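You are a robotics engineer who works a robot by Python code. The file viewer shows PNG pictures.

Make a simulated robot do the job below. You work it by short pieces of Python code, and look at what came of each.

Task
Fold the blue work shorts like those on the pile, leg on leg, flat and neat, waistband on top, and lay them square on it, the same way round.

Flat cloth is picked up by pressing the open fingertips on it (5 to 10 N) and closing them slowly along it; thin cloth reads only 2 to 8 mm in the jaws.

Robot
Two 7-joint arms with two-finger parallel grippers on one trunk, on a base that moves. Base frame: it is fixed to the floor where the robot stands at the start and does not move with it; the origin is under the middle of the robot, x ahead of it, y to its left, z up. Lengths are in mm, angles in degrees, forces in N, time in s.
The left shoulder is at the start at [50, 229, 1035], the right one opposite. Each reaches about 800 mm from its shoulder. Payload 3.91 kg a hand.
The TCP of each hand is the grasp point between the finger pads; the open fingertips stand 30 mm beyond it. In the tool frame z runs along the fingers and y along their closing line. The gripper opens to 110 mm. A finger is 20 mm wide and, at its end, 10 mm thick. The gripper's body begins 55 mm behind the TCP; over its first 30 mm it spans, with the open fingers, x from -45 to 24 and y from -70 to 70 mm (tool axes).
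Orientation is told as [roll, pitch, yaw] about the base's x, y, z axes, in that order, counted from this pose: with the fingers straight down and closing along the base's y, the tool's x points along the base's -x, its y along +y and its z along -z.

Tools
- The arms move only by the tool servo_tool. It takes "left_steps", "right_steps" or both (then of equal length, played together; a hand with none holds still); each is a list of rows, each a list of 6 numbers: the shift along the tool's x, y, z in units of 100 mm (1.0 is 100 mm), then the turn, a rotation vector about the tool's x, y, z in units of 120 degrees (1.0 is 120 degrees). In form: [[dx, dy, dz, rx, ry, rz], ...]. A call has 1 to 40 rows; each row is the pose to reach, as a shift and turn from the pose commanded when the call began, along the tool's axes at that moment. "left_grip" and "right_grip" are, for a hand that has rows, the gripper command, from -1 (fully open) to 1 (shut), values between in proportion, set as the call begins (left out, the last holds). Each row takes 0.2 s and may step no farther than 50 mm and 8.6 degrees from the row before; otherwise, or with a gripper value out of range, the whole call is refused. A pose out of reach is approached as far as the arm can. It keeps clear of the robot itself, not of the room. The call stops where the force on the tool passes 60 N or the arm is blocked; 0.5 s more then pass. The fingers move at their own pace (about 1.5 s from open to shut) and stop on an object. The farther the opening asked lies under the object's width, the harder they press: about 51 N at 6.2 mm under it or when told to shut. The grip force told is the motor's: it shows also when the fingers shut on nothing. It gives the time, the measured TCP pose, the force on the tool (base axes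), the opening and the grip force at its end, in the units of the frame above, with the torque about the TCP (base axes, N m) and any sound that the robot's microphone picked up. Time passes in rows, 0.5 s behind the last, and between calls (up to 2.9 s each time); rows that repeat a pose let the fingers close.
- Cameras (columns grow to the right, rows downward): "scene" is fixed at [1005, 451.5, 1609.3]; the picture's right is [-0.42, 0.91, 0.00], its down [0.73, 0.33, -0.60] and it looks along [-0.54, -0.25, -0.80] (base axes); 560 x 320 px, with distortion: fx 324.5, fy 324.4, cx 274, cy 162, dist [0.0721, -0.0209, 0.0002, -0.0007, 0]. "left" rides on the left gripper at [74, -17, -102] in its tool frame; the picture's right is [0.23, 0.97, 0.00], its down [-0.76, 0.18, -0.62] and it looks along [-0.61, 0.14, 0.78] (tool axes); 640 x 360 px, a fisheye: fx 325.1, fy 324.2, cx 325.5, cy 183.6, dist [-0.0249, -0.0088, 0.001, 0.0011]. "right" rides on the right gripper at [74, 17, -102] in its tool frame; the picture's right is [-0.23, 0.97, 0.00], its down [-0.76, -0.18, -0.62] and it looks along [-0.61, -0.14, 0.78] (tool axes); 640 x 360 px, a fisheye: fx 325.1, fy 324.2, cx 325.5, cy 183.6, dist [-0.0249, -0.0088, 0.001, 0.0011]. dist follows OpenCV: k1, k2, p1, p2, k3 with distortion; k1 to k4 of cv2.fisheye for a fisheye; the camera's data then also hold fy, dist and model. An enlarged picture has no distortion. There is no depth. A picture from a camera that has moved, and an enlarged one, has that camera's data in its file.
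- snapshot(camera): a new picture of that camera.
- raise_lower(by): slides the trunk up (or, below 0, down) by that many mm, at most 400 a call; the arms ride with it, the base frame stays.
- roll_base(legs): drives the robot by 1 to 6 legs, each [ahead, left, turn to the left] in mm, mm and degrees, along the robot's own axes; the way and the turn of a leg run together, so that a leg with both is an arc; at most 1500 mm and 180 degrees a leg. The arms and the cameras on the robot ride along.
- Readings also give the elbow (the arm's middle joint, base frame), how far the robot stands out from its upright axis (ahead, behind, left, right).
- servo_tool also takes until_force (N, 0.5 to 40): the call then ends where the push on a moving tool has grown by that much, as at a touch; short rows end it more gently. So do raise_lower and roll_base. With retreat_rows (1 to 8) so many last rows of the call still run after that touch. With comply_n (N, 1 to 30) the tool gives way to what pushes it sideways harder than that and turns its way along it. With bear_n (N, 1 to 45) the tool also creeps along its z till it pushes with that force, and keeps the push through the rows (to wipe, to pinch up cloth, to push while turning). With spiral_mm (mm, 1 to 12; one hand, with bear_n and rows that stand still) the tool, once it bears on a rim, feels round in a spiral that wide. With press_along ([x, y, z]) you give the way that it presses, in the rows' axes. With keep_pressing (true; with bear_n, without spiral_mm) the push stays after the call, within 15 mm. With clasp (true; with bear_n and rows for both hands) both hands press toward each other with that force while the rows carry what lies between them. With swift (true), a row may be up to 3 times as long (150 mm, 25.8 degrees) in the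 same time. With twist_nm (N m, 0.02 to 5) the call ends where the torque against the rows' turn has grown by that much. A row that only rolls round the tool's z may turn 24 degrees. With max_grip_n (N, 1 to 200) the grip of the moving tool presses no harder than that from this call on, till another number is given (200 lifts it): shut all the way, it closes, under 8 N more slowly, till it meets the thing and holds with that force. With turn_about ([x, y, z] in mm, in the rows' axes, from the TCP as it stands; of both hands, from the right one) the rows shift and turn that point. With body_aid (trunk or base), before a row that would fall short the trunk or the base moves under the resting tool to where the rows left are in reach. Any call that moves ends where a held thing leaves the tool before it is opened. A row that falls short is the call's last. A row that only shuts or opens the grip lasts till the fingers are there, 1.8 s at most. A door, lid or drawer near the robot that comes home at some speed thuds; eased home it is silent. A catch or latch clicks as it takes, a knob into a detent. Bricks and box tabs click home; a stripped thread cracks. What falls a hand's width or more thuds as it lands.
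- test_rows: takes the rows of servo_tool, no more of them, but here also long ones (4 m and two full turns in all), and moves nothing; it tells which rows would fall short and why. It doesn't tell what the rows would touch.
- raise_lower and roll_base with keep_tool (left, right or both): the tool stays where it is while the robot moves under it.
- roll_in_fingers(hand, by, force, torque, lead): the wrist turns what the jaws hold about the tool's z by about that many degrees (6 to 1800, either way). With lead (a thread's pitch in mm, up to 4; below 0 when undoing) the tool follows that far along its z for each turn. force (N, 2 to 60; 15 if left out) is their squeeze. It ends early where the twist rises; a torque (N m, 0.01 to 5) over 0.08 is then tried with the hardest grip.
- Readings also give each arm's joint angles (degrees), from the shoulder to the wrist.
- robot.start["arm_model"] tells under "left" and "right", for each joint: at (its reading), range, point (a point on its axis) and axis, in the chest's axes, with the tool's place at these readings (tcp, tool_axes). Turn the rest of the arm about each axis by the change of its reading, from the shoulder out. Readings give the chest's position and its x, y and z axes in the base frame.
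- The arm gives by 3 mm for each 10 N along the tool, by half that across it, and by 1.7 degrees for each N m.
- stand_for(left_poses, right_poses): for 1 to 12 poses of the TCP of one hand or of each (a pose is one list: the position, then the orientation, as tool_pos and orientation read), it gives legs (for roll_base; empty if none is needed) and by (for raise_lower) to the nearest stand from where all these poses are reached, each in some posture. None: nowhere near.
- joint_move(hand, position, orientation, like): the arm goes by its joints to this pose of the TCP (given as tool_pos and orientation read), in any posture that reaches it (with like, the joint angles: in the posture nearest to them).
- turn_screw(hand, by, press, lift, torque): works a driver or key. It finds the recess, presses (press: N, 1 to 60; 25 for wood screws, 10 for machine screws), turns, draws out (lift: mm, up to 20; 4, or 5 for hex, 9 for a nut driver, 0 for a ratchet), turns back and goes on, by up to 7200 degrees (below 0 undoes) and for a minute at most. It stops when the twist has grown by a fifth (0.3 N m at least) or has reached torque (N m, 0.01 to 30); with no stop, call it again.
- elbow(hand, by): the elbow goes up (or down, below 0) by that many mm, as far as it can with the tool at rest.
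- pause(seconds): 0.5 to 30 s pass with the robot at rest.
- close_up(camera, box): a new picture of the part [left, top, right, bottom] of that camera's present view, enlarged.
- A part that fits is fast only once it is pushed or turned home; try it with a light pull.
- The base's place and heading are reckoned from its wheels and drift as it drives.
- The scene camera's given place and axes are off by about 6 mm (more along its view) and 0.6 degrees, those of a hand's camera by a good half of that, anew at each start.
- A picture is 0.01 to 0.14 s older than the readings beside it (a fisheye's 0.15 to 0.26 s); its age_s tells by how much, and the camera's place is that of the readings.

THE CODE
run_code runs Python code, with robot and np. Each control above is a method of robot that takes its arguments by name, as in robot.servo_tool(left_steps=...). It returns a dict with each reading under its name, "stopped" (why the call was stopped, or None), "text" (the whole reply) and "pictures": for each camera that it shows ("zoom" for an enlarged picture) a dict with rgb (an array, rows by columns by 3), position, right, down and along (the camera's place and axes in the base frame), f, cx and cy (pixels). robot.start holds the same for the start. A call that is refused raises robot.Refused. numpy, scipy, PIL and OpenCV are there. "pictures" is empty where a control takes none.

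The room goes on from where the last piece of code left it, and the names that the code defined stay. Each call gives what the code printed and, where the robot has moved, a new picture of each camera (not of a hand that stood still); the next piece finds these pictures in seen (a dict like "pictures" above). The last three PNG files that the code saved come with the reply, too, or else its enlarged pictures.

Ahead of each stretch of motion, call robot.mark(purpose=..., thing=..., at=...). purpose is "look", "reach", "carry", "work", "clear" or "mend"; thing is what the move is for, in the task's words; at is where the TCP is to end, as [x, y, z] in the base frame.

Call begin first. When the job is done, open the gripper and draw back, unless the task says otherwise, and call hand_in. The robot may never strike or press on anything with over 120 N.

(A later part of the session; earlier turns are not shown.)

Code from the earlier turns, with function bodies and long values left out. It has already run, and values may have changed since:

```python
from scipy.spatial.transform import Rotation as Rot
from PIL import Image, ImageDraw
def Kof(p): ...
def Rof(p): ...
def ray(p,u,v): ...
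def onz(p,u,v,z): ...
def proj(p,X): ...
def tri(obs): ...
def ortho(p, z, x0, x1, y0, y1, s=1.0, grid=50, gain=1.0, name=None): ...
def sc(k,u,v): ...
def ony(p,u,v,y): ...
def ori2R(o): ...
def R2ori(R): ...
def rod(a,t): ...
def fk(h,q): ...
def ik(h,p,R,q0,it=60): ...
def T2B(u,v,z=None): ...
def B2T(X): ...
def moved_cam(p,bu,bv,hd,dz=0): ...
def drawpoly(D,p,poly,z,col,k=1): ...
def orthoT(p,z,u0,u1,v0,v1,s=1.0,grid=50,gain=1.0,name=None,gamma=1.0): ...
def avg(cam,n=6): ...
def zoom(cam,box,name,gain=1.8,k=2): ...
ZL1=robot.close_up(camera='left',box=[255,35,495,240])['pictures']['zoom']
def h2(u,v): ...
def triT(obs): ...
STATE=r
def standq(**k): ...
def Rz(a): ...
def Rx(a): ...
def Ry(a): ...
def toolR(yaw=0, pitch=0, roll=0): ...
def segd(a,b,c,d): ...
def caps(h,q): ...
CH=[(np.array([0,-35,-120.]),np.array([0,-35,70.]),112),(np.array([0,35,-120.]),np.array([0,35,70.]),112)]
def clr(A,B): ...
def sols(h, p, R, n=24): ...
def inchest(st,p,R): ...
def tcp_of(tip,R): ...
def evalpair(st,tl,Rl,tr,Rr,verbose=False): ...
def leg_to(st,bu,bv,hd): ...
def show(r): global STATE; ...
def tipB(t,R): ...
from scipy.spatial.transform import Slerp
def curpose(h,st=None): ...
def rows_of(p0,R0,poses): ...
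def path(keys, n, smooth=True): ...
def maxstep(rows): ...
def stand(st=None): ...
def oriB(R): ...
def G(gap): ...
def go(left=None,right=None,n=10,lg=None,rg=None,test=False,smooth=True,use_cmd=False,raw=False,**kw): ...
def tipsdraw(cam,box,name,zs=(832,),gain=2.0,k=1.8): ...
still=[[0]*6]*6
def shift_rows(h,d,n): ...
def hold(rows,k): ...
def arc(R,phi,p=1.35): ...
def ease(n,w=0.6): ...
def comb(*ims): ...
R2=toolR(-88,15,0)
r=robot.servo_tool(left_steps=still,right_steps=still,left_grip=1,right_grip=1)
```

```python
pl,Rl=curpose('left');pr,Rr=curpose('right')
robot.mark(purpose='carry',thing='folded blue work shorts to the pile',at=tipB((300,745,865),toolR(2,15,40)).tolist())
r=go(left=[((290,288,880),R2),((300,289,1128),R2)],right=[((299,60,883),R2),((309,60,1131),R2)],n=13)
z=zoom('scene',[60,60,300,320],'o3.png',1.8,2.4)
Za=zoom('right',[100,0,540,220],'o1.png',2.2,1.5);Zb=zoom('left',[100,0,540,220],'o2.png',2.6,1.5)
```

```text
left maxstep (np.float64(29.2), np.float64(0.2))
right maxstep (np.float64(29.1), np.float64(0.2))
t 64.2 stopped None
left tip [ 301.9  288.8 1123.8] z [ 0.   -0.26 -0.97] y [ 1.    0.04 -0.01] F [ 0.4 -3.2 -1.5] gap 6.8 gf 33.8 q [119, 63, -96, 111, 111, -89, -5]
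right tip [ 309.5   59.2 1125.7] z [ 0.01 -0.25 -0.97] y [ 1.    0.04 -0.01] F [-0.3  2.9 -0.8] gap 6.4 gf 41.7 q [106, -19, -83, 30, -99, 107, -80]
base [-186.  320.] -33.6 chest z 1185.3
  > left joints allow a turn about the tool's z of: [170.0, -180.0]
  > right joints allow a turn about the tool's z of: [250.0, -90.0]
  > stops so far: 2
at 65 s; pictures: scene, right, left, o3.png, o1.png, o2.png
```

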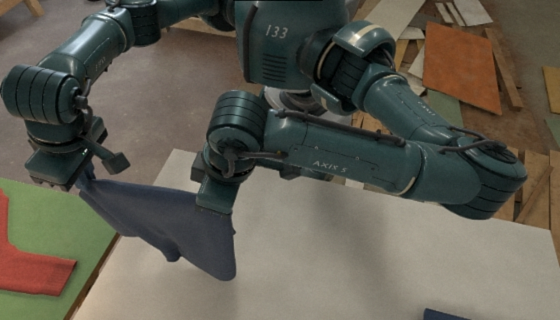

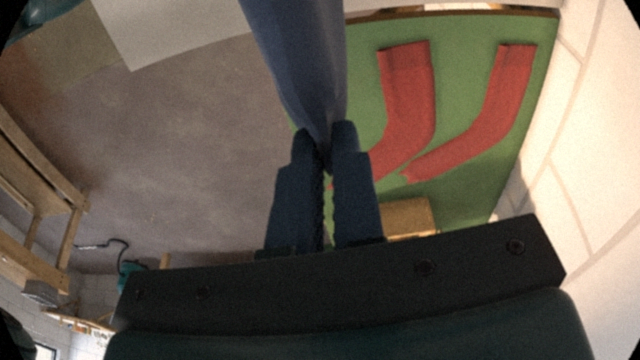

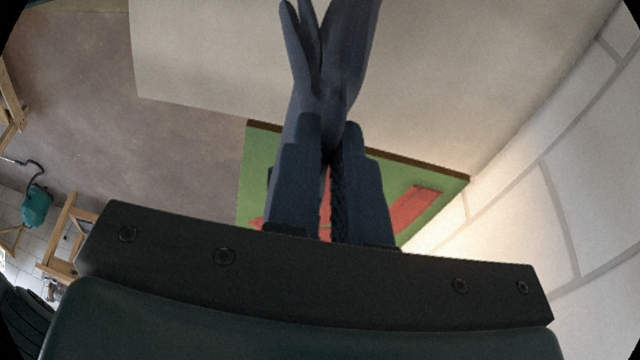

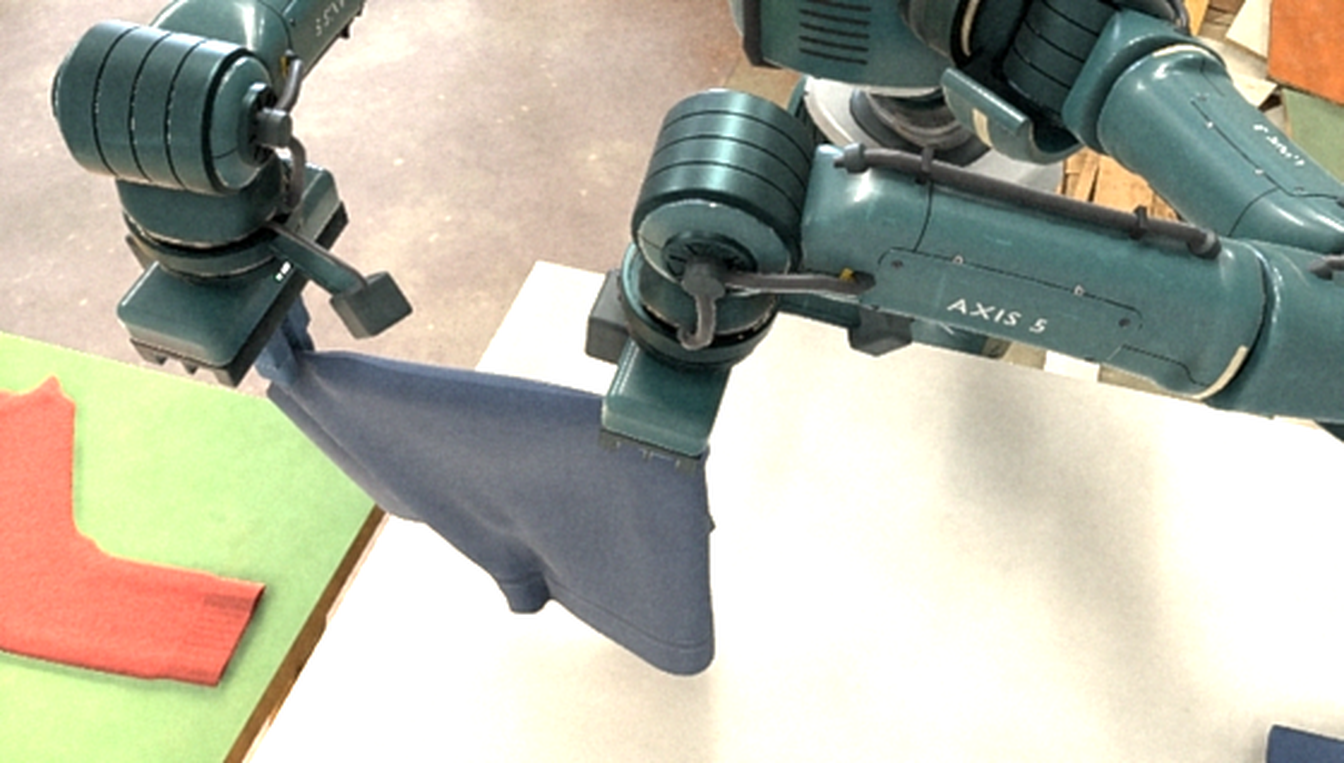

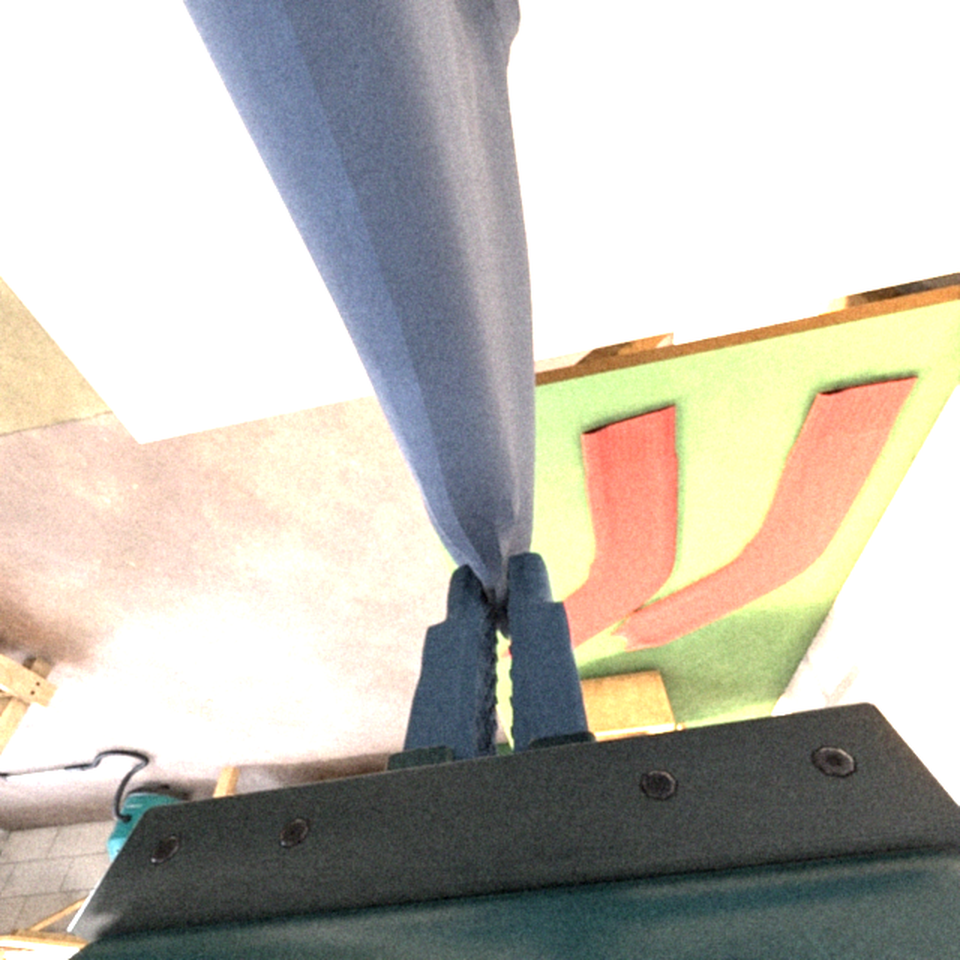

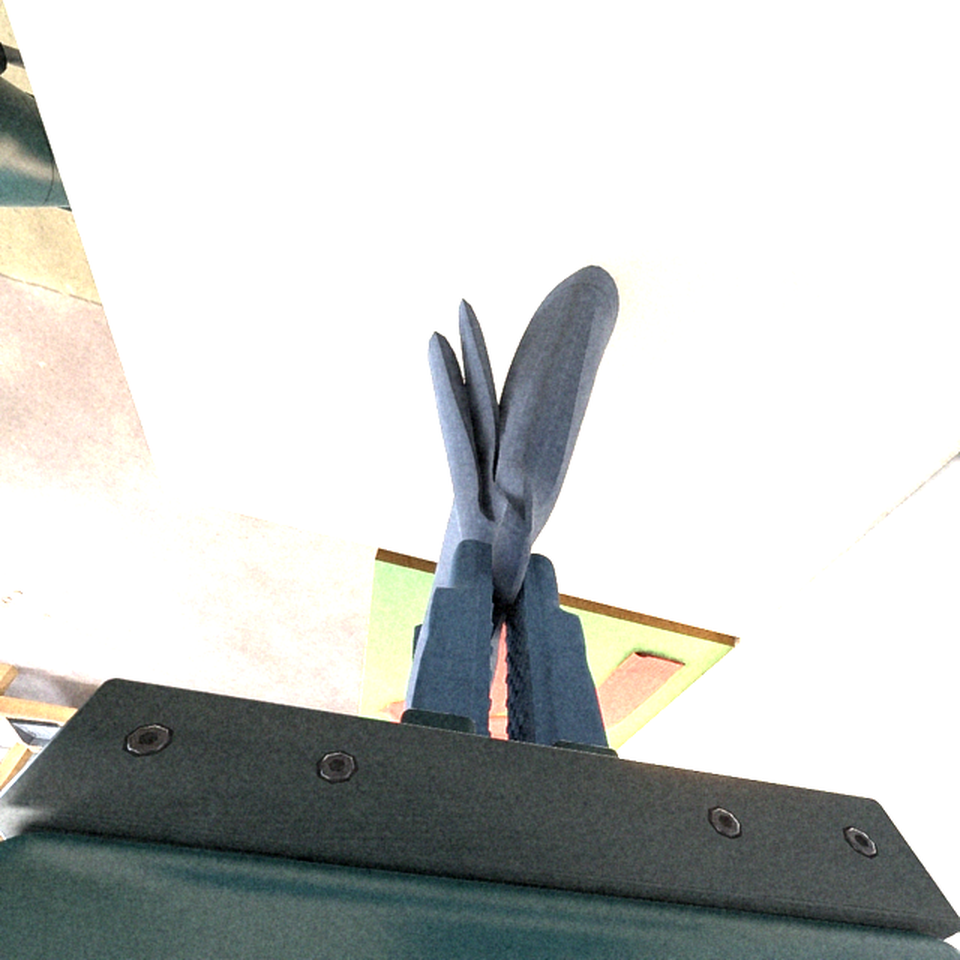

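```python
for cz in (1185,1130):
  for D_ in [(-188,610,42),(-188,585,42),(-188,585,48),(-170,610,35),(-188,560,48)]:
    st=(*D_,cz)
    print(st,'start',evalpair(st,(305,995,1105),toolR(2,18,30),(535,1000,1105),toolR(2,22,45)),'mid',evalpair(st,(305,870,985),toolR(2,20,35),(535,875,985),toolR(2,20,45)),'end',evalpair(st,(312,745,865),toolR(2,22,40),(541,750,865),toolR(2,18,45)))
```

```text
(-188, 610, 42, 1185) start ((63, 142, 46), 559, 596) mid (None, 543, 530) end (None, 598, 522)
(-188, 585, 42, 1185) start (None, 563, 613) mid ((76, 65, 46), 540, 542) end (None, 590, 528)
(-188, 585, 48, 1185) start ((69, 104, 46), 585, 589) mid (None, 560, 521) end (None, 605, 511)
(-170, 610, 35, 1185) start (None, 515, 611) mid ((73, 142, 46), 501, 541) end (None, 564, 527)
(-188, 560, 48, 1185) start ((66, 104, 46), 591, 606) mid (None, 560, 533) end (None, 599, 518)
(-188, 610, 42, 1130) start ((63, 123, 46), 572, 605) mid (None, 542, 527) end (None, 585, 506)
(-188, 585, 42, 1130) start (None, 575, 621) mid ((76, 104, 46), 540, 540) end (None, 577, 513)
(-188, 585, 48, 1130) start (None, 597, 598) mid (None, 560, 518) end (None, 593, 495)
(-170, 610, 35, 1130) start (None, 529, 619) mid ((73, 104, 46), 501, 538) end (None, 550, 512)
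(-188, 560, 48, 1130) start (None, 603, 614) mid (None, 559, 531) end (None, 586, 502)
at 65 s; pictures: none, as the robot has not moved
```

```python
def feas(h,st,t,R):
    p,Rc=inchest(st,tcp_of(t,R),R);s=sols(h,p,Rc,15)
    d=np.linalg.norm(p-190*Rc[:,2]-[50,229*(1 if h=='left' else -1),0])
    s=[x for x in s if clr(caps(h,x[1])[2:],CH)>-10]
    return (round(max(x[2] for x in s)) if s else None),round(d)
for st in [(-175,610,20,1160),(-175,610,25,1160),(-180,610,30,1160),(-185,610,36,1160),(-188,610,42,1160),(-180,585,30,1160)]:
    print(st)
    print('  far start',[(p,ro,feas('right',st,(535,995,1100),toolR(2,p,ro))) for p,ro in((20,45),(30,45),(30,60),(40,50))])
    print('  near start',[(p,ro,feas('left',st,(305,992,1100),toolR(2,p,ro))) for p,ro in((15,0),(15,30))])
    print('  near end',[(p,ro,feas('left',st,(312,748,865),toolR(2,p,ro))) for p,ro in((15,0),(15,20),(15,30),(15,45),(5,45))])
    print('  far end',[(p,ro,feas('right',st,(541,752,865),toolR(2,p,ro))) for p,ro in((15,45),(25,45))])
```

```text
(-175, 610, 20, 1160)
  far start [(20, 45, (None, 679)), (30, 45, (None, 658)), (30, 60, (None, 635)), (40, 50, (None, 636))]
  near start [(15, 0, (33, 502)), (15, 30, (29, 476))]
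  near end [(15, 0, (29, 479)), (15, 20, (18, 503)), (15, 30, (12, 519)), (15, 45, (3, 547)), (5, 45, (None, 580))]
  far end [(15, 45, (29, 589)), (25, 45, (45, 561))]
(-175, 610, 25, 1160)
  far start [(20, 45, (None, 659)), (30, 45, (None, 638)), (30, 60, (None, 615)), (40, 50, (None, 616))]
  near start [(15, 0, (33, 521)), (15, 30, (29, 496))]
  near end [(15, 0, (22, 497)), (15, 20, (11, 520)), (15, 30, (5, 536)), (15, 45, (None, 563)), (5, 45, (None, 596))]
  far end [(15, 45, (40, 570)), (25, 45, (53, 542))]
(-180, 610, 30, 1160)
  far start [(20, 45, (None, 642)), (30, 45, (None, 621)), (30, 60, (22, 599)), (40, 50, (19, 599))]
  near start [(15, 0, (32, 545)), (15, 30, (28, 521))]
  near end [(15, 0, (15, 520)), (15, 20, (4, 542)), (15, 30, (None, 557)), (15, 45, (None, 582)), (5, 45, (None, 616))]
  far end [(15, 45, (47, 556)), (25, 45, (59, 528))]
(-185, 610, 36, 1160)
  far start [(20, 45, (None, 622)), (30, 45, (19, 601)), (30, 60, (36, 578)), (40, 50, (33, 578))]
  near start [(15, 0, (25, 573)), (15, 30, (20, 548))]
  near end [(15, 0, (5, 546)), (15, 20, (None, 566)), (15, 30, (None, 580)), (15, 45, (None, 604)), (5, 45, (None, 638))]
  far end [(15, 45, (54, 540)), (25, 45, (64, 512))]
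(-188, 610, 42, 1160)
  far start [(20, 45, (20, 600)), (30, 45, (36, 579)), (30, 60, (47, 556)), (40, 50, (45, 556))]
  near start [(15, 0, (11, 599)), (15, 30, (9, 574))]
  near end [(15, 0, (None, 569)), (15, 20, (None, 587)), (15, 30, (None, 599)), (15, 45, (None, 622)), (5, 45, (None, 657))]
  far end [(15, 45, (60, 524)), (25, 45, (70, 495))]
(-180, 585, 30, 1160)
  far start [(20, 45, (None, 658)), (30, 45, (None, 639)), (30, 60, (None, 615)), (40, 50, (None, 617))]
  near start [(15, 0, (32, 553)), (15, 30, (30, 524))]
  near end [(15, 0, (18, 517)), (15, 20, (7, 535)), (15, 30, (None, 548)), (15, 45, (None, 573)), (5, 45, (None, 607))]
  far end [(15, 45, (43, 564)), (25, 45, (55, 537))]
at 65 s; pictures: none, as the robot has not moved
```

```python
for st in [(-188,605,45,1185),(-188,585,48,1185),(-180,605,22,1185),(-180,585,22,1185),(-180,585,26,1185)]:
    print(st)
    for v in (995,940,890,850,800,748):
        z=865+(v-748)*0.95
        print('   ',v,'near',feas('left',st,(308,v,z),toolR(2,15,25)),'far',feas('right',st,(538,v+4,z),toolR(2,24,45)))
```

```text
(-188, 605, 45, 1185)
    995 near (4, 588) far (32, 584)
    940 near (3, 573) far (51, 548)
    890 near (None, 569) far (61, 522)
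    850 near (None, 571) far (66, 507)
    800 near (None, 582) far (69, 496)
    748 near (None, 601) far (70, 495)
(-188, 585, 48, 1185)
    995 near (None, 603) far (31, 586)
    940 near (None, 586) far (51, 548)
    890 near (None, 579) far (61, 521)
    850 near (None, 580) far (66, 506)
    800 near (None, 588) far (70, 494)
    748 near (None, 605) far (71, 492)
(-180, 605, 22, 1185)
    995 near (29, 490) far (None, 671)
    940 near (31, 477) far (None, 634)
    890 near (30, 475) far (13, 606)
    850 near (28, 481) far (29, 589)
    800 near (21, 497) far (38, 574)
    748 near (13, 522) far (42, 567)
(-180, 585, 22, 1185)
    995 near (28, 493) far (None, 684)
    940 near (30, 478) far (None, 646)
    890 near (30, 474) far (None, 617)
    850 near (29, 478) far (21, 599)
    800 near (23, 492) far (33, 583)
    748 near (16, 516) far (38, 574)
(-180, 585, 26, 1185)
    995 near (30, 509) far (None, 668)
    940 near (31, 494) far (None, 630)
    890 near (29, 490) far (19, 601)
    850 near (25, 494) far (33, 583)
    800 near (19, 507) far (42, 567)
    748 near (10, 530) far (46, 559)
at 65 s; pictures: none, as the robot has not moved
```

```python
l1=leg_to(STATE,-200,468,1)
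mid={'robot x, y, heading':[*T2B(-200,468),11.0]}
l2=leg_to(mid,-185,615,35);print(l1,l2)
r=robot.roll_base(legs=[l1,l2]);show(r)
```

```text
[-55.900185207102865, 140.5815406089341, 34.6] [60.5762410467595, 137.1738831775736, 34.0]
t 72.1 stopped None
left tip [  18.8 1054.4 1123.4] z [ 0.24 -0.09 -0.97] y [ 0.32  0.95 -0.01] F [ 2.6 -0.9 -1.7] gap 6.6 gf 32.6 q [119, 63, -96, 111, 111, -89, -5]
right tip [ 236.6  979.1 1124.8] z [ 0.24 -0.09 -0.97] y [ 0.32  0.95 -0.01] F [-1.8  0.3 -0.7] gap 5.9 gf 40.9 q [106, -19, -83, 30, -99, 107, -79]
base [-186.  611.] 35.6 chest z 1185.1
  > stops so far: 2
at 72 s; pictures: scene, right, left
```

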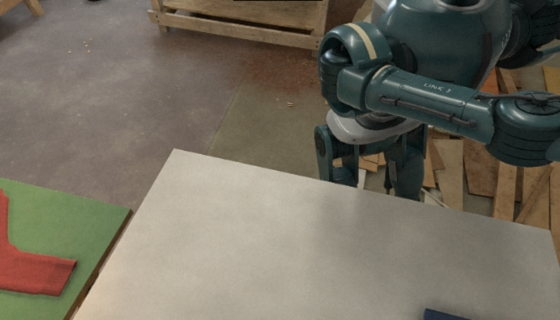

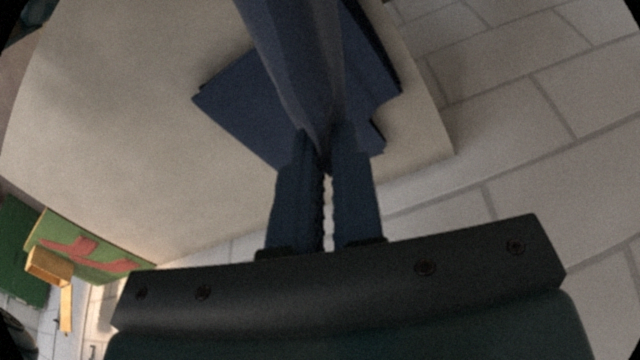

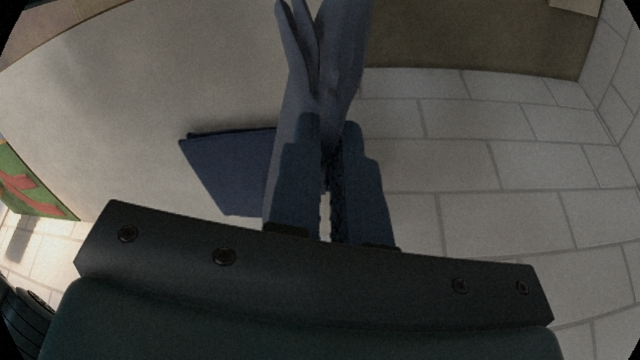

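```python
Zr=zoom('right',[170,0,470,200],'o2.png',2.2,1.8)
Zl=zoom('left',[150,60,330,240],'o3.png',2.2,1.8)
a=orthoT(Zr,845,230,690,680,1060,2,50,2);b=orthoT(Zl,845,230,690,680,1060,2,50,2);c=orthoT(ZL1,845,230,690,680,1060,2,50,2)
o=Image.new('RGB',(2280,920));o.paste(a,(0,0));o.paste(b,(760,0));o.paste(c,(1520,0));o.save('o1.png')
```

```text
at 76 s; pictures: o2.png, o3.png
```

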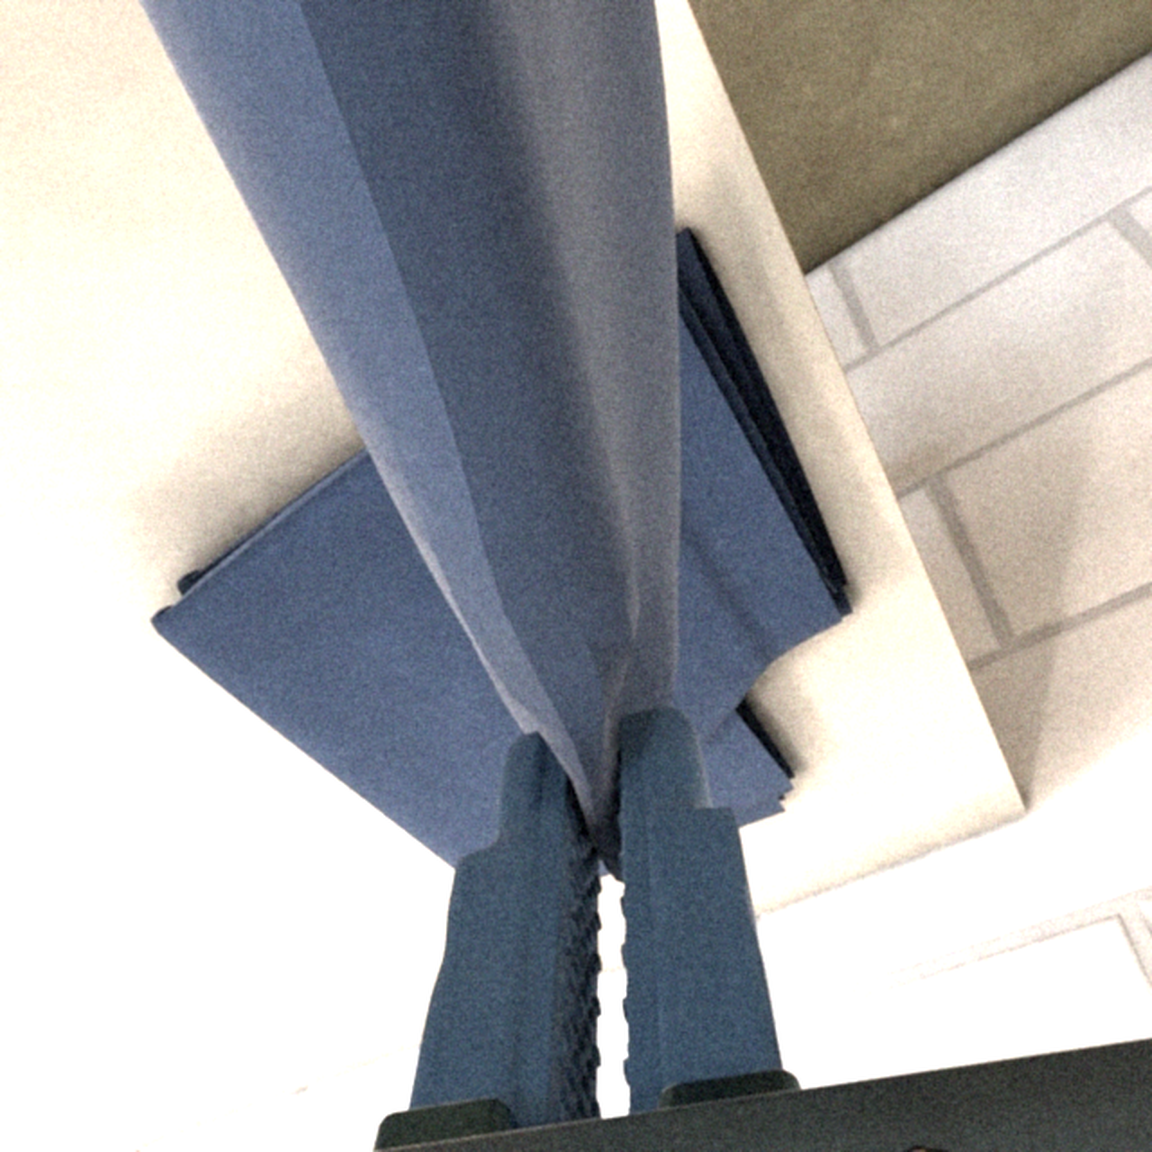

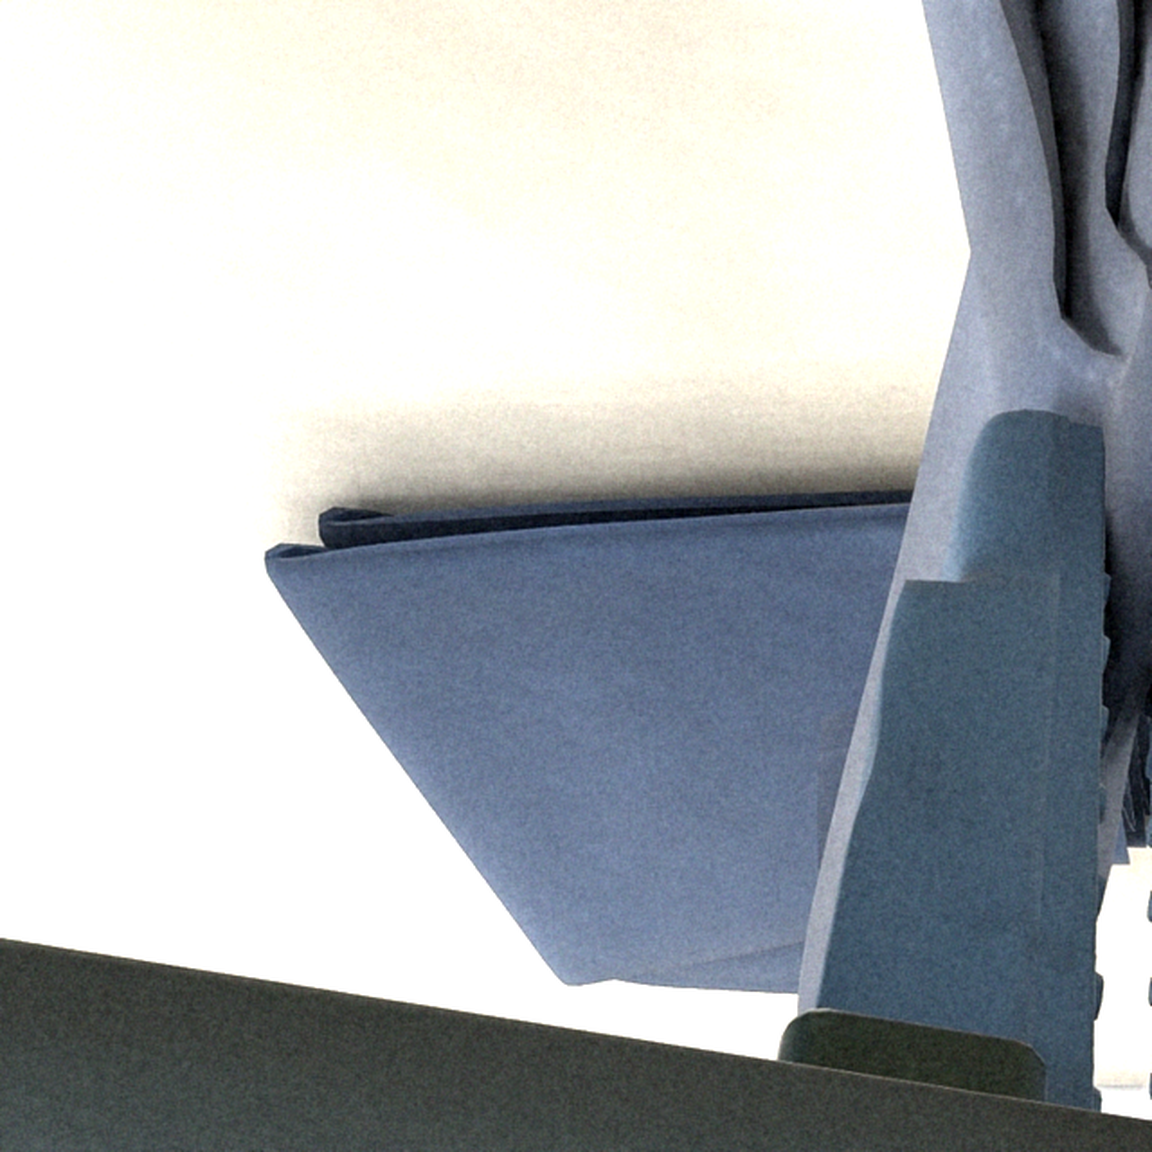

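```python
k=1/1.8
print('fold near',triT([(Zr,153*k,622*k),(Zl,267*k,562*k)]))
print('fold near lower',triT([(Zr,179*k,585*k),(Zl,320*k,520*k)]))
for z in (842,848):
    print(z,'R: fold near',B2T(onz(Zr,153*k,622*k,z))[:2].round(),'fold mid',B2T(onz(Zr,455*k,866*k,z))[:2].round(),'waist far',B2T(onz(Zr,841*k,620*k,z))[:2].round(),'waist edge',B2T(onz(Zr,682*k,318*k,z))[:2].round(),'near edge',B2T(onz(Zr,365*k,452*k,z))[:2].round(),
      '| L: fold near',B2T(onz(Zl,267*k,562*k,z))[:2].round(),'fold far',B2T(onz(Zl,568*k,984*k,z))[:2].round(),'near edge',B2T(onz(Zl,905*k,505*k,z))[:2].round())
print('table left edge',B2T(onz(Zr,690*k,0,823)).round(),B2T(onz(Zr,1027*k,810*k,823)).round())
Image.open('o1.png').resize((1700,686)).save('o4.png')
```

```text
fold near (array([292. , 717.8, 838.5]), [0.4, 0.4])
fold near lower (array([292.3, 729.2, 818.6]), [0.3, 0.3])
842 R: fold near [291. 720.] fold mid [511. 723.] waist far [470. 989.] waist edge [308. 988.] near edge [283. 857.] | L: fold near [288. 721.] fold far [554. 726.] near edge [273. 940.]
848 R: fold near [288. 725.] fold mid [505. 727.] waist far [465. 990.] waist edge [305. 989.] near edge [281. 859.] | L: fold near [283. 727.] fold far [544. 731.] near edge [267. 942.]
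table left edge [ 235. 1032.  823.] [ 691. 1034.  823.]
at 76 s; pictures: o4.png
```

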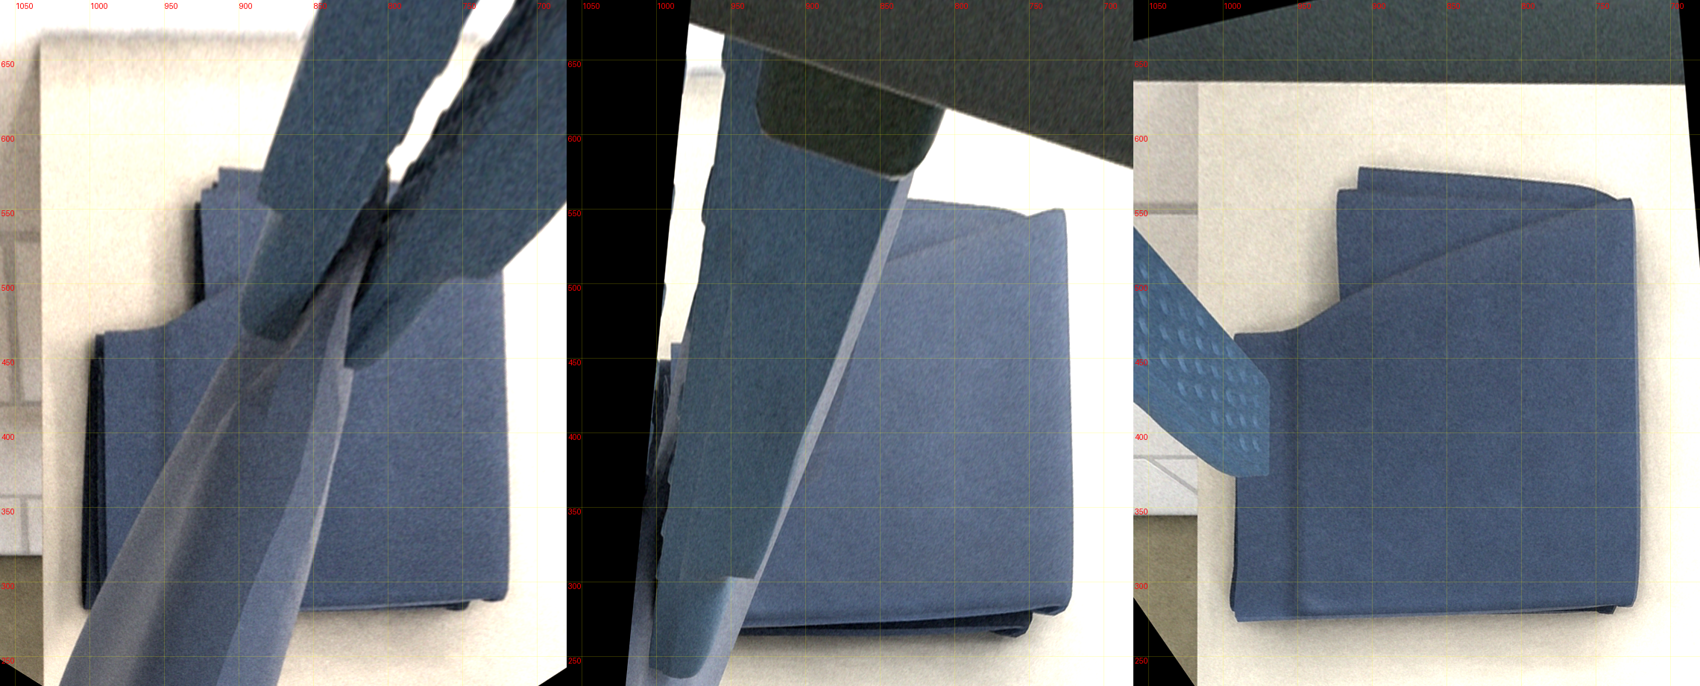

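```python
def stroke(s,rollL=(20,20),rollR=(55,40),pitR=(30,18),pitL=(15,15),v0=990,z0=1098,v1=748,z1=862):
    # s: 0 touch-down of the waistband .. 1 end
    v=v0+(v1-v0)*s;z=z0+(z1-z0)*s+22*np.sin(np.pi*s**1.6)
    f=lambda ab:ab[0]+(ab[1]-ab[0])*s
    u=308+8*s
    return ((u,v,z),toolR(1,f(pitL),f(rollL))),((u+229,v+4,z+2),toolR(1,f(pitR),f(rollR)))
pl,Rl=curpose('left');pr,Rr=curpose('right')
def approach(endL,endR,n):
    # the pair moves as one rigid bar
    c0=(pl+pr)/2;c1=(np.array(endL[0])+endR[0])/2;d0=pr-pl;d1=np.array(endR[0])-endL[0]
    a0=np.arctan2(d0[1],d0[0]);a1=np.arctan2(d1[1],d1[0]);L=[];Rr_=[]
    sl=Slerp([0,1],Rot.from_matrix([Rl,endL[1]]));sr=Slerp([0,1],Rot.from_matrix([Rr,endR[1]]))
    for t in ease(n,0.9):
        c=c0+(c1-c0)*t;a=a0+(a1-a0)*t;w=np.hypot(*d0[:2])*(1-t)+np.hypot(*d1[:2])*t
        d=np.array([w*np.cos(a),w*np.sin(a),d0[2]*(1-t)+d1[2]*t])
        L.append((c-d/2,sl(t).as_matrix()));Rr_.append((c+d/2,sr(t).as_matrix()))
    return L,Rr_
print(np.linalg.norm(pr-pl))
for kw in (dict(),dict(rollL=(0,0)),dict(rollL=(10,10),rollR=(45,40),pitR=(25,18))):
    a,b=stroke(0,**kw);a=(np.array(a[0])+[0,0,20],a[1]);b=(np.array(b[0])+[0,0,20],b[1])
    L_,R_=approach(a,b,16)
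    for s in np.linspace(0,1,15):
        a,b=stroke(s,**kw);L_.append(a);R_.append(b)
    print(kw);go(left=L_,right=R_,raw=True,test=True)
```

```text
230.39738331856987
{}
left maxstep (np.float64(29.9), np.float64(2.6))
right maxstep (np.float64(29.4), np.float64(5.2))
TEST: left hand would fall short: row 31 (row 31: joint 2 at its end (1 is at the shoulder); short by 15.0 mm and 0.0 degrees; no clear posture reaches the last pose from here; it does with the base 100.0 mm ahead and 0.0 to the left; it does with the tool turned by [-14.0, -1.0, -4.0] degrees about the base axes; with body_aid the robot looks for a place from which the rows are in reach)
{'rollL': (0, 0)}
left maxstep (np.float64(29.9), np.float64(1.8))
right maxstep (np.float64(29.4), np.float64(5.2))
TEST: every row is in reach
{'rollL': (10, 10), 'rollR': (45, 40), 'pitR': (25, 18)}
left maxstep (np.float64(29.9), np.float64(2.0))
right maxstep (np.float64(29.7), np.float64(4.4))
TEST: every row is in reach
at 77 s; pictures: scene
```

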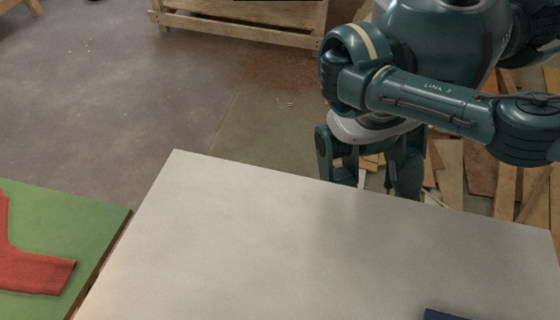

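```python
KW=dict(rollL=(15,10),rollR=(43,38),pitR=(24,18))
a,b=stroke(0,v0=986,**KW);a=(np.array(a[0])+[0,0,14],a[1]);b=(np.array(b[0])+[0,0,14],b[1])
L_,R_=approach(a,b,16)
r=go(left=L_,right=R_,raw=True)
if r:
    Zr=zoom('right',[100,0,540,200],'o1.png',2.2,1.6);Zl=zoom('left',[100,0,540,200],'o2.png',2.4,1.6)
```

```text
left maxstep (np.float64(27.1), np.float64(2.3))
right maxstep (np.float64(26.8), np.float64(4.2))
TEST: right hand would fall short: row 16 (row 16: joint 4 at its end (1 is at the shoulder); short by 7.0 mm and 1.0 degrees; the last pose is in reach with the trunk moved by 50.0 mm; with body_aid the robot looks for a place from which the rows are in reach)
at 77 s; pictures: scene
```

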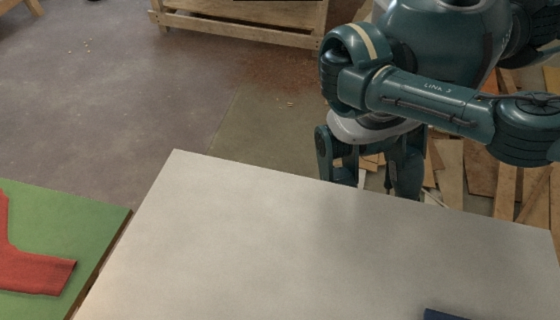

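```python
KW=dict(rollL=(20,10),rollR=(52,38),pitR=(28,17))
a,b=stroke(0,v0=986,**KW);a=(np.array(a[0])+[0,0,14],a[1]);b=(np.array(b[0])+[0,0,14],b[1])
L_,R_=approach(a,b,16)
r=go(left=L_,right=R_,raw=True)
if r:
    Zr=zoom('right',[100,0,540,200],'o1.png',2.2,1.6);Zl=zoom('left',[100,0,540,200],'o2.png',2.4,1.6)
```

```text
left maxstep (np.float64(27.2), np.float64(2.6))
right maxstep (np.float64(26.6), np.float64(5.0))
t 80.6 stopped None
left tip [ 308.2  986.3 1111. ] z [ 0.26  0.33 -0.91] y [-0.01  0.94  0.34] F [ 1.8 -0.2 -1.9] gap 6.6 gf 32.6 q [112, 3, -104, 59, 91, -83, 18]
right tip [ 536.1  990.4 1113.4] z [ 0.45  0.7  -0.55] y [-0.01  0.62  0.79] F [-1.9  0.4 -1. ] gap 5.7 gf 39.3 q [90, 13, -74, 37, -105, 42, -108]
base [-186.  611.] 35.6 chest z 1185.0
  > left joints allow a turn about the tool's z of: [190.0, -150.0]
  > right joints allow a turn about the tool's z of: [290.0, -60.0]
  > stops so far: 2
at 81 s; pictures: scene, right, left, o1.png, o2.png
```

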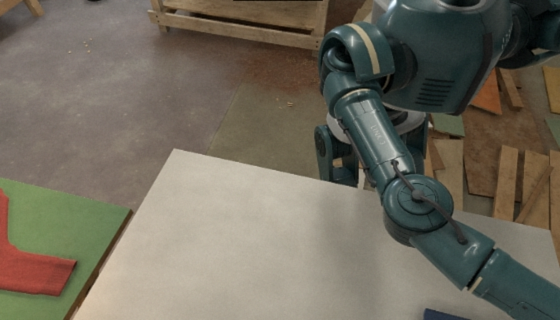

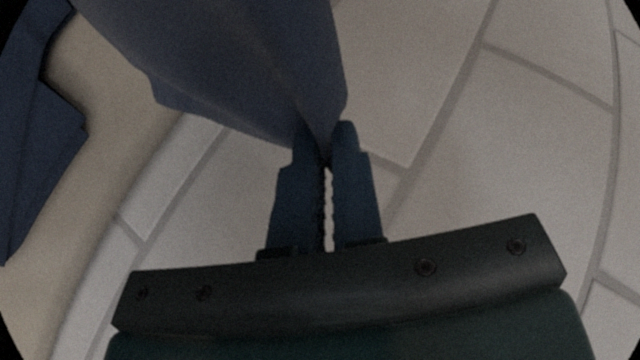

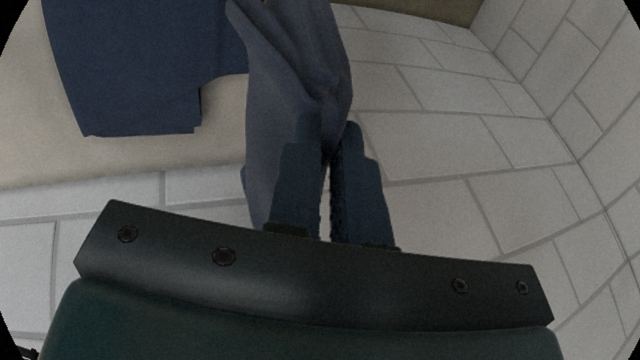

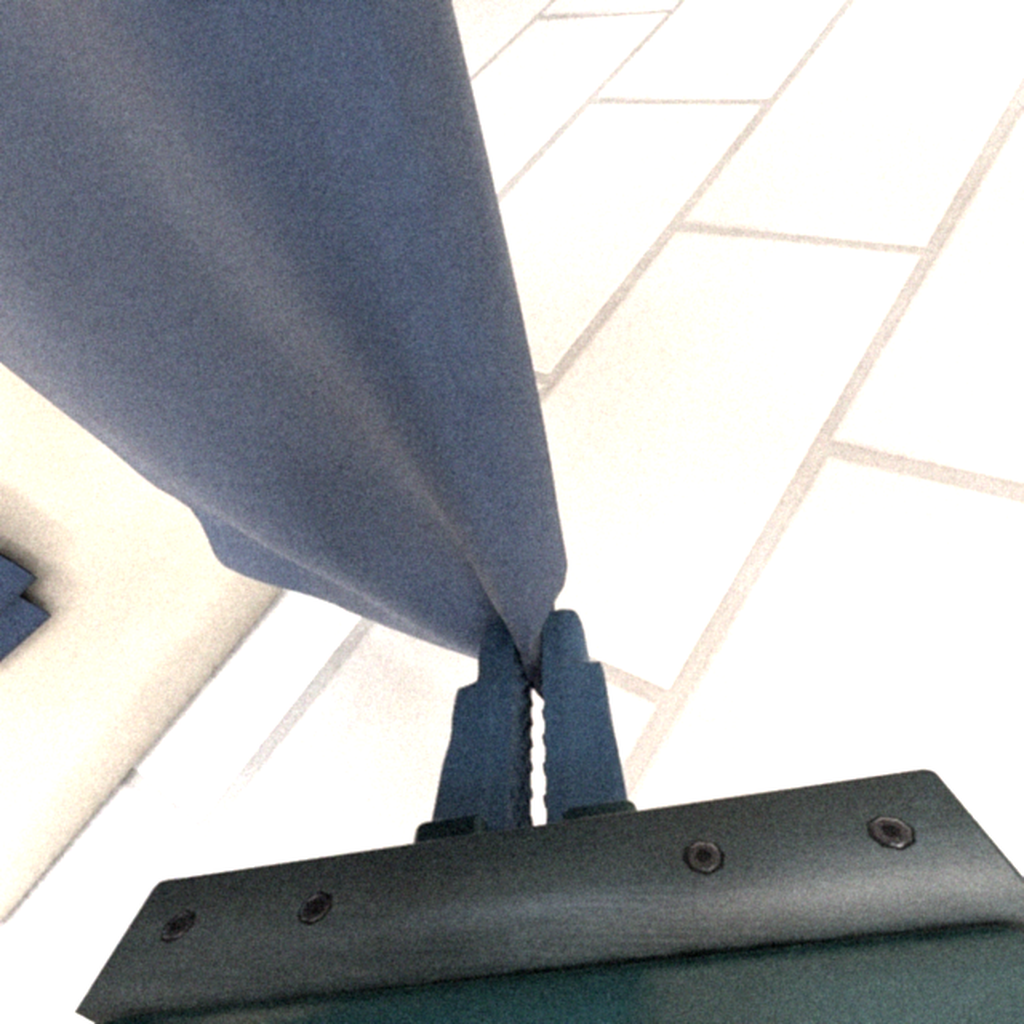

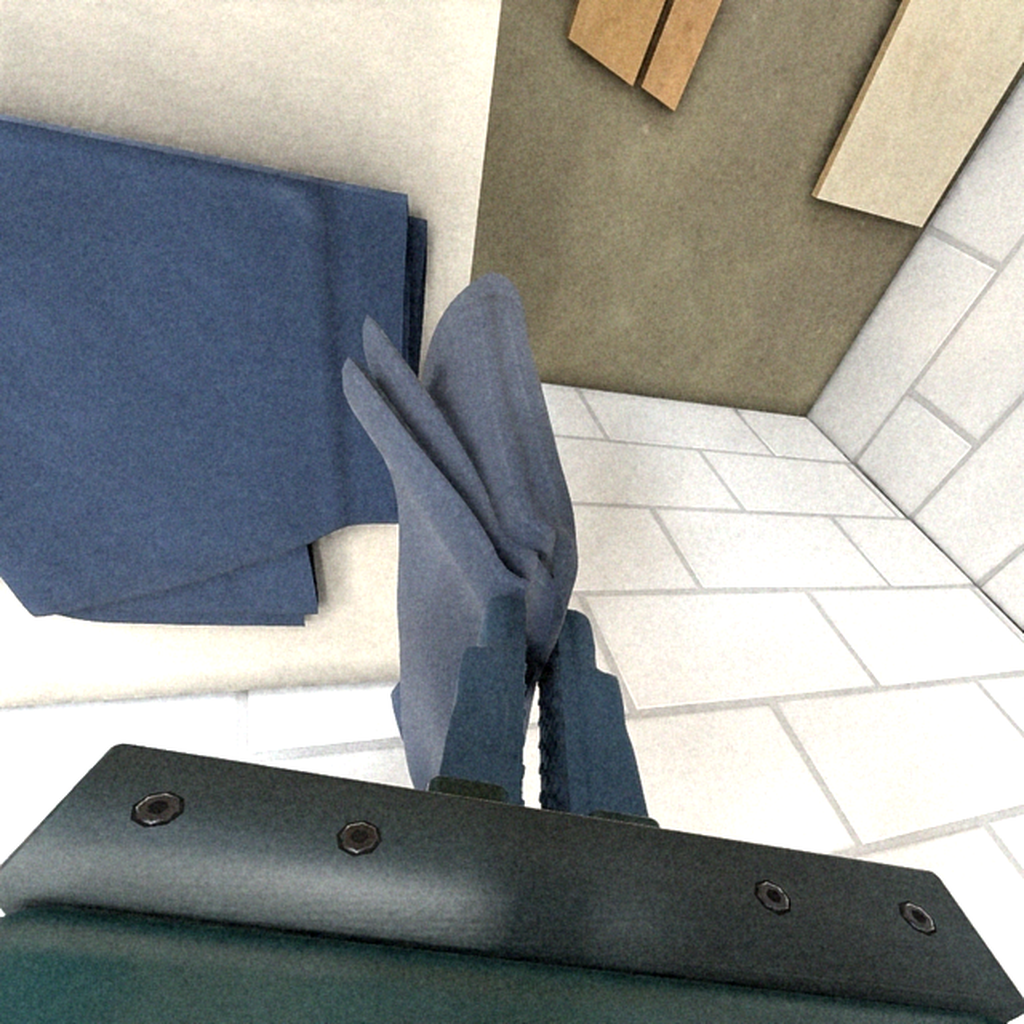

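```python
k=1/1.6
for z in (860,870,880):print(z,'waist loop tip',B2T(onz(Zl,495*k,275*k,z))[:2].round(),'loop inner',B2T(onz(Zl,430*k,340*k,z))[:2].round(),'loop outer',B2T(onz(Zl,522*k,300*k,z))[:2].round())
for z in (920,935):print(z,'hems',B2T(onz(Zl,368*k,316*k,z))[:2].round(),B2T(onz(Zl,349*k,360*k,z))[:2].round())
Zr2=zoom('right',[0,0,200,60],'o1.png',2.4,1.8)
for z in (870,925):print([B2T(onz(Zr,x*k,y*k,z))[:2].round() for x,y in((225,565),(190,510))])
```

```text
860 waist loop tip [ 295. 1036.] loop inner [ 330. 1003.] loop outer [ 304. 1053.]
870 waist loop tip [ 292. 1033.] loop inner [ 327. 1001.] loop outer [ 301. 1050.]
880 waist loop tip [ 289. 1030.] loop inner [323. 999.] loop outer [ 298. 1046.]
920 hems [302. 962.] [321. 953.]
935 hems [297. 961.] [315. 952.]
[array([623., 989.]), array([588., 998.])]
[array([585., 979.]), array([556., 987.])]
at 81 s; pictures: o1.png
```

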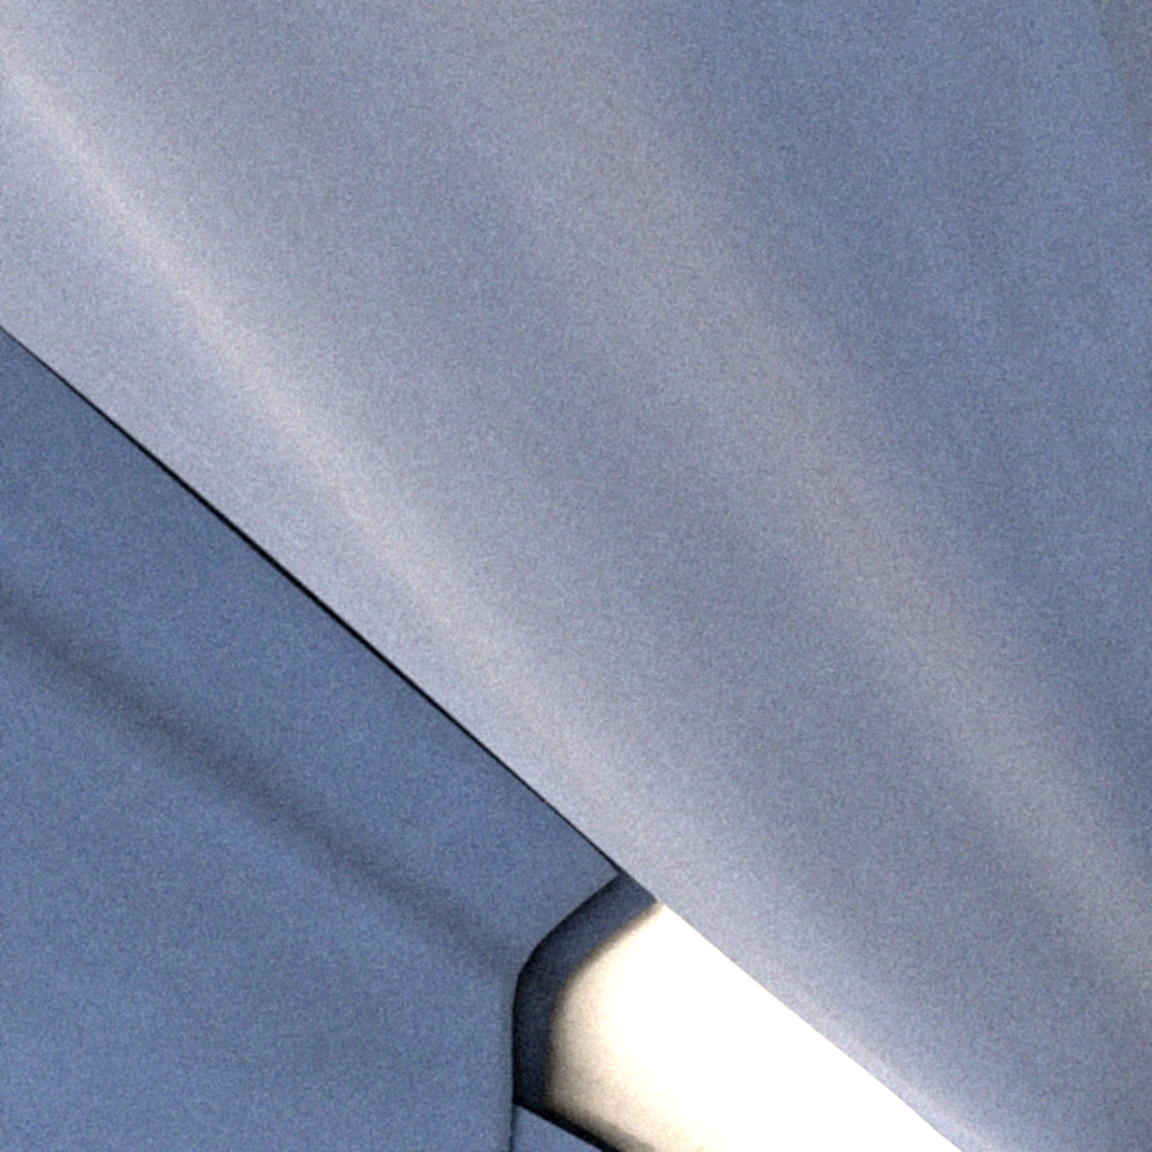

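```python
def pair(u,v,z,s):
    f=lambda ab:ab[0]+(ab[1]-ab[0])*s
    return ((u,v,z),toolR(1,15,f((20,10)))),((u+228,v+4,z+2),toolR(1,f((28,17)),f((52,38))))
ks_=[pair(307,981,1075,0.08),pair(307,960,1042,0.17),pair(308,935,1020,0.27)]
r=go(left=[k[0] for k in ks_],right=[k[1] for k in ks_],n=7)
if r:
    Zr=zoom('right',[0,0,400,200],'o1.png',2.2,1.6);Zl=zoom('left',[100,0,440,160],'o2.png',2.4,1.6)
```

```text
left maxstep (np.float64(19.7), np.float64(0.5))
right maxstep (np.float64(19.6), np.float64(0.8))
t 83.4 stopped None
left tip [ 307.2  935.9 1021. ] z [ 0.25  0.3  -0.92] y [-0.02  0.95  0.3 ] F [ 2.   0.5 -1. ] gap 6.6 gf 32.6 q [105, 0, -106, 66, 87, -77, 30]
right tip [ 536.3  940.  1022.5] z [ 0.41  0.69 -0.6 ] y [-0.01  0.66  0.75] F [-1.7  0.4 -0.8] gap 5.7 gf 39.6 q [81, 24, -76, 51, -106, 39, -106]
base [-186.  611.] 35.6 chest z 1185.4
  > left joints allow a turn about the tool's z of: [200.0, -140.0]
  > right joints allow a turn about the tool's z of: [310.0, -60.0]
  > stops so far: 2
at 84 s; pictures: scene, right, left, o1.png, o2.png
```

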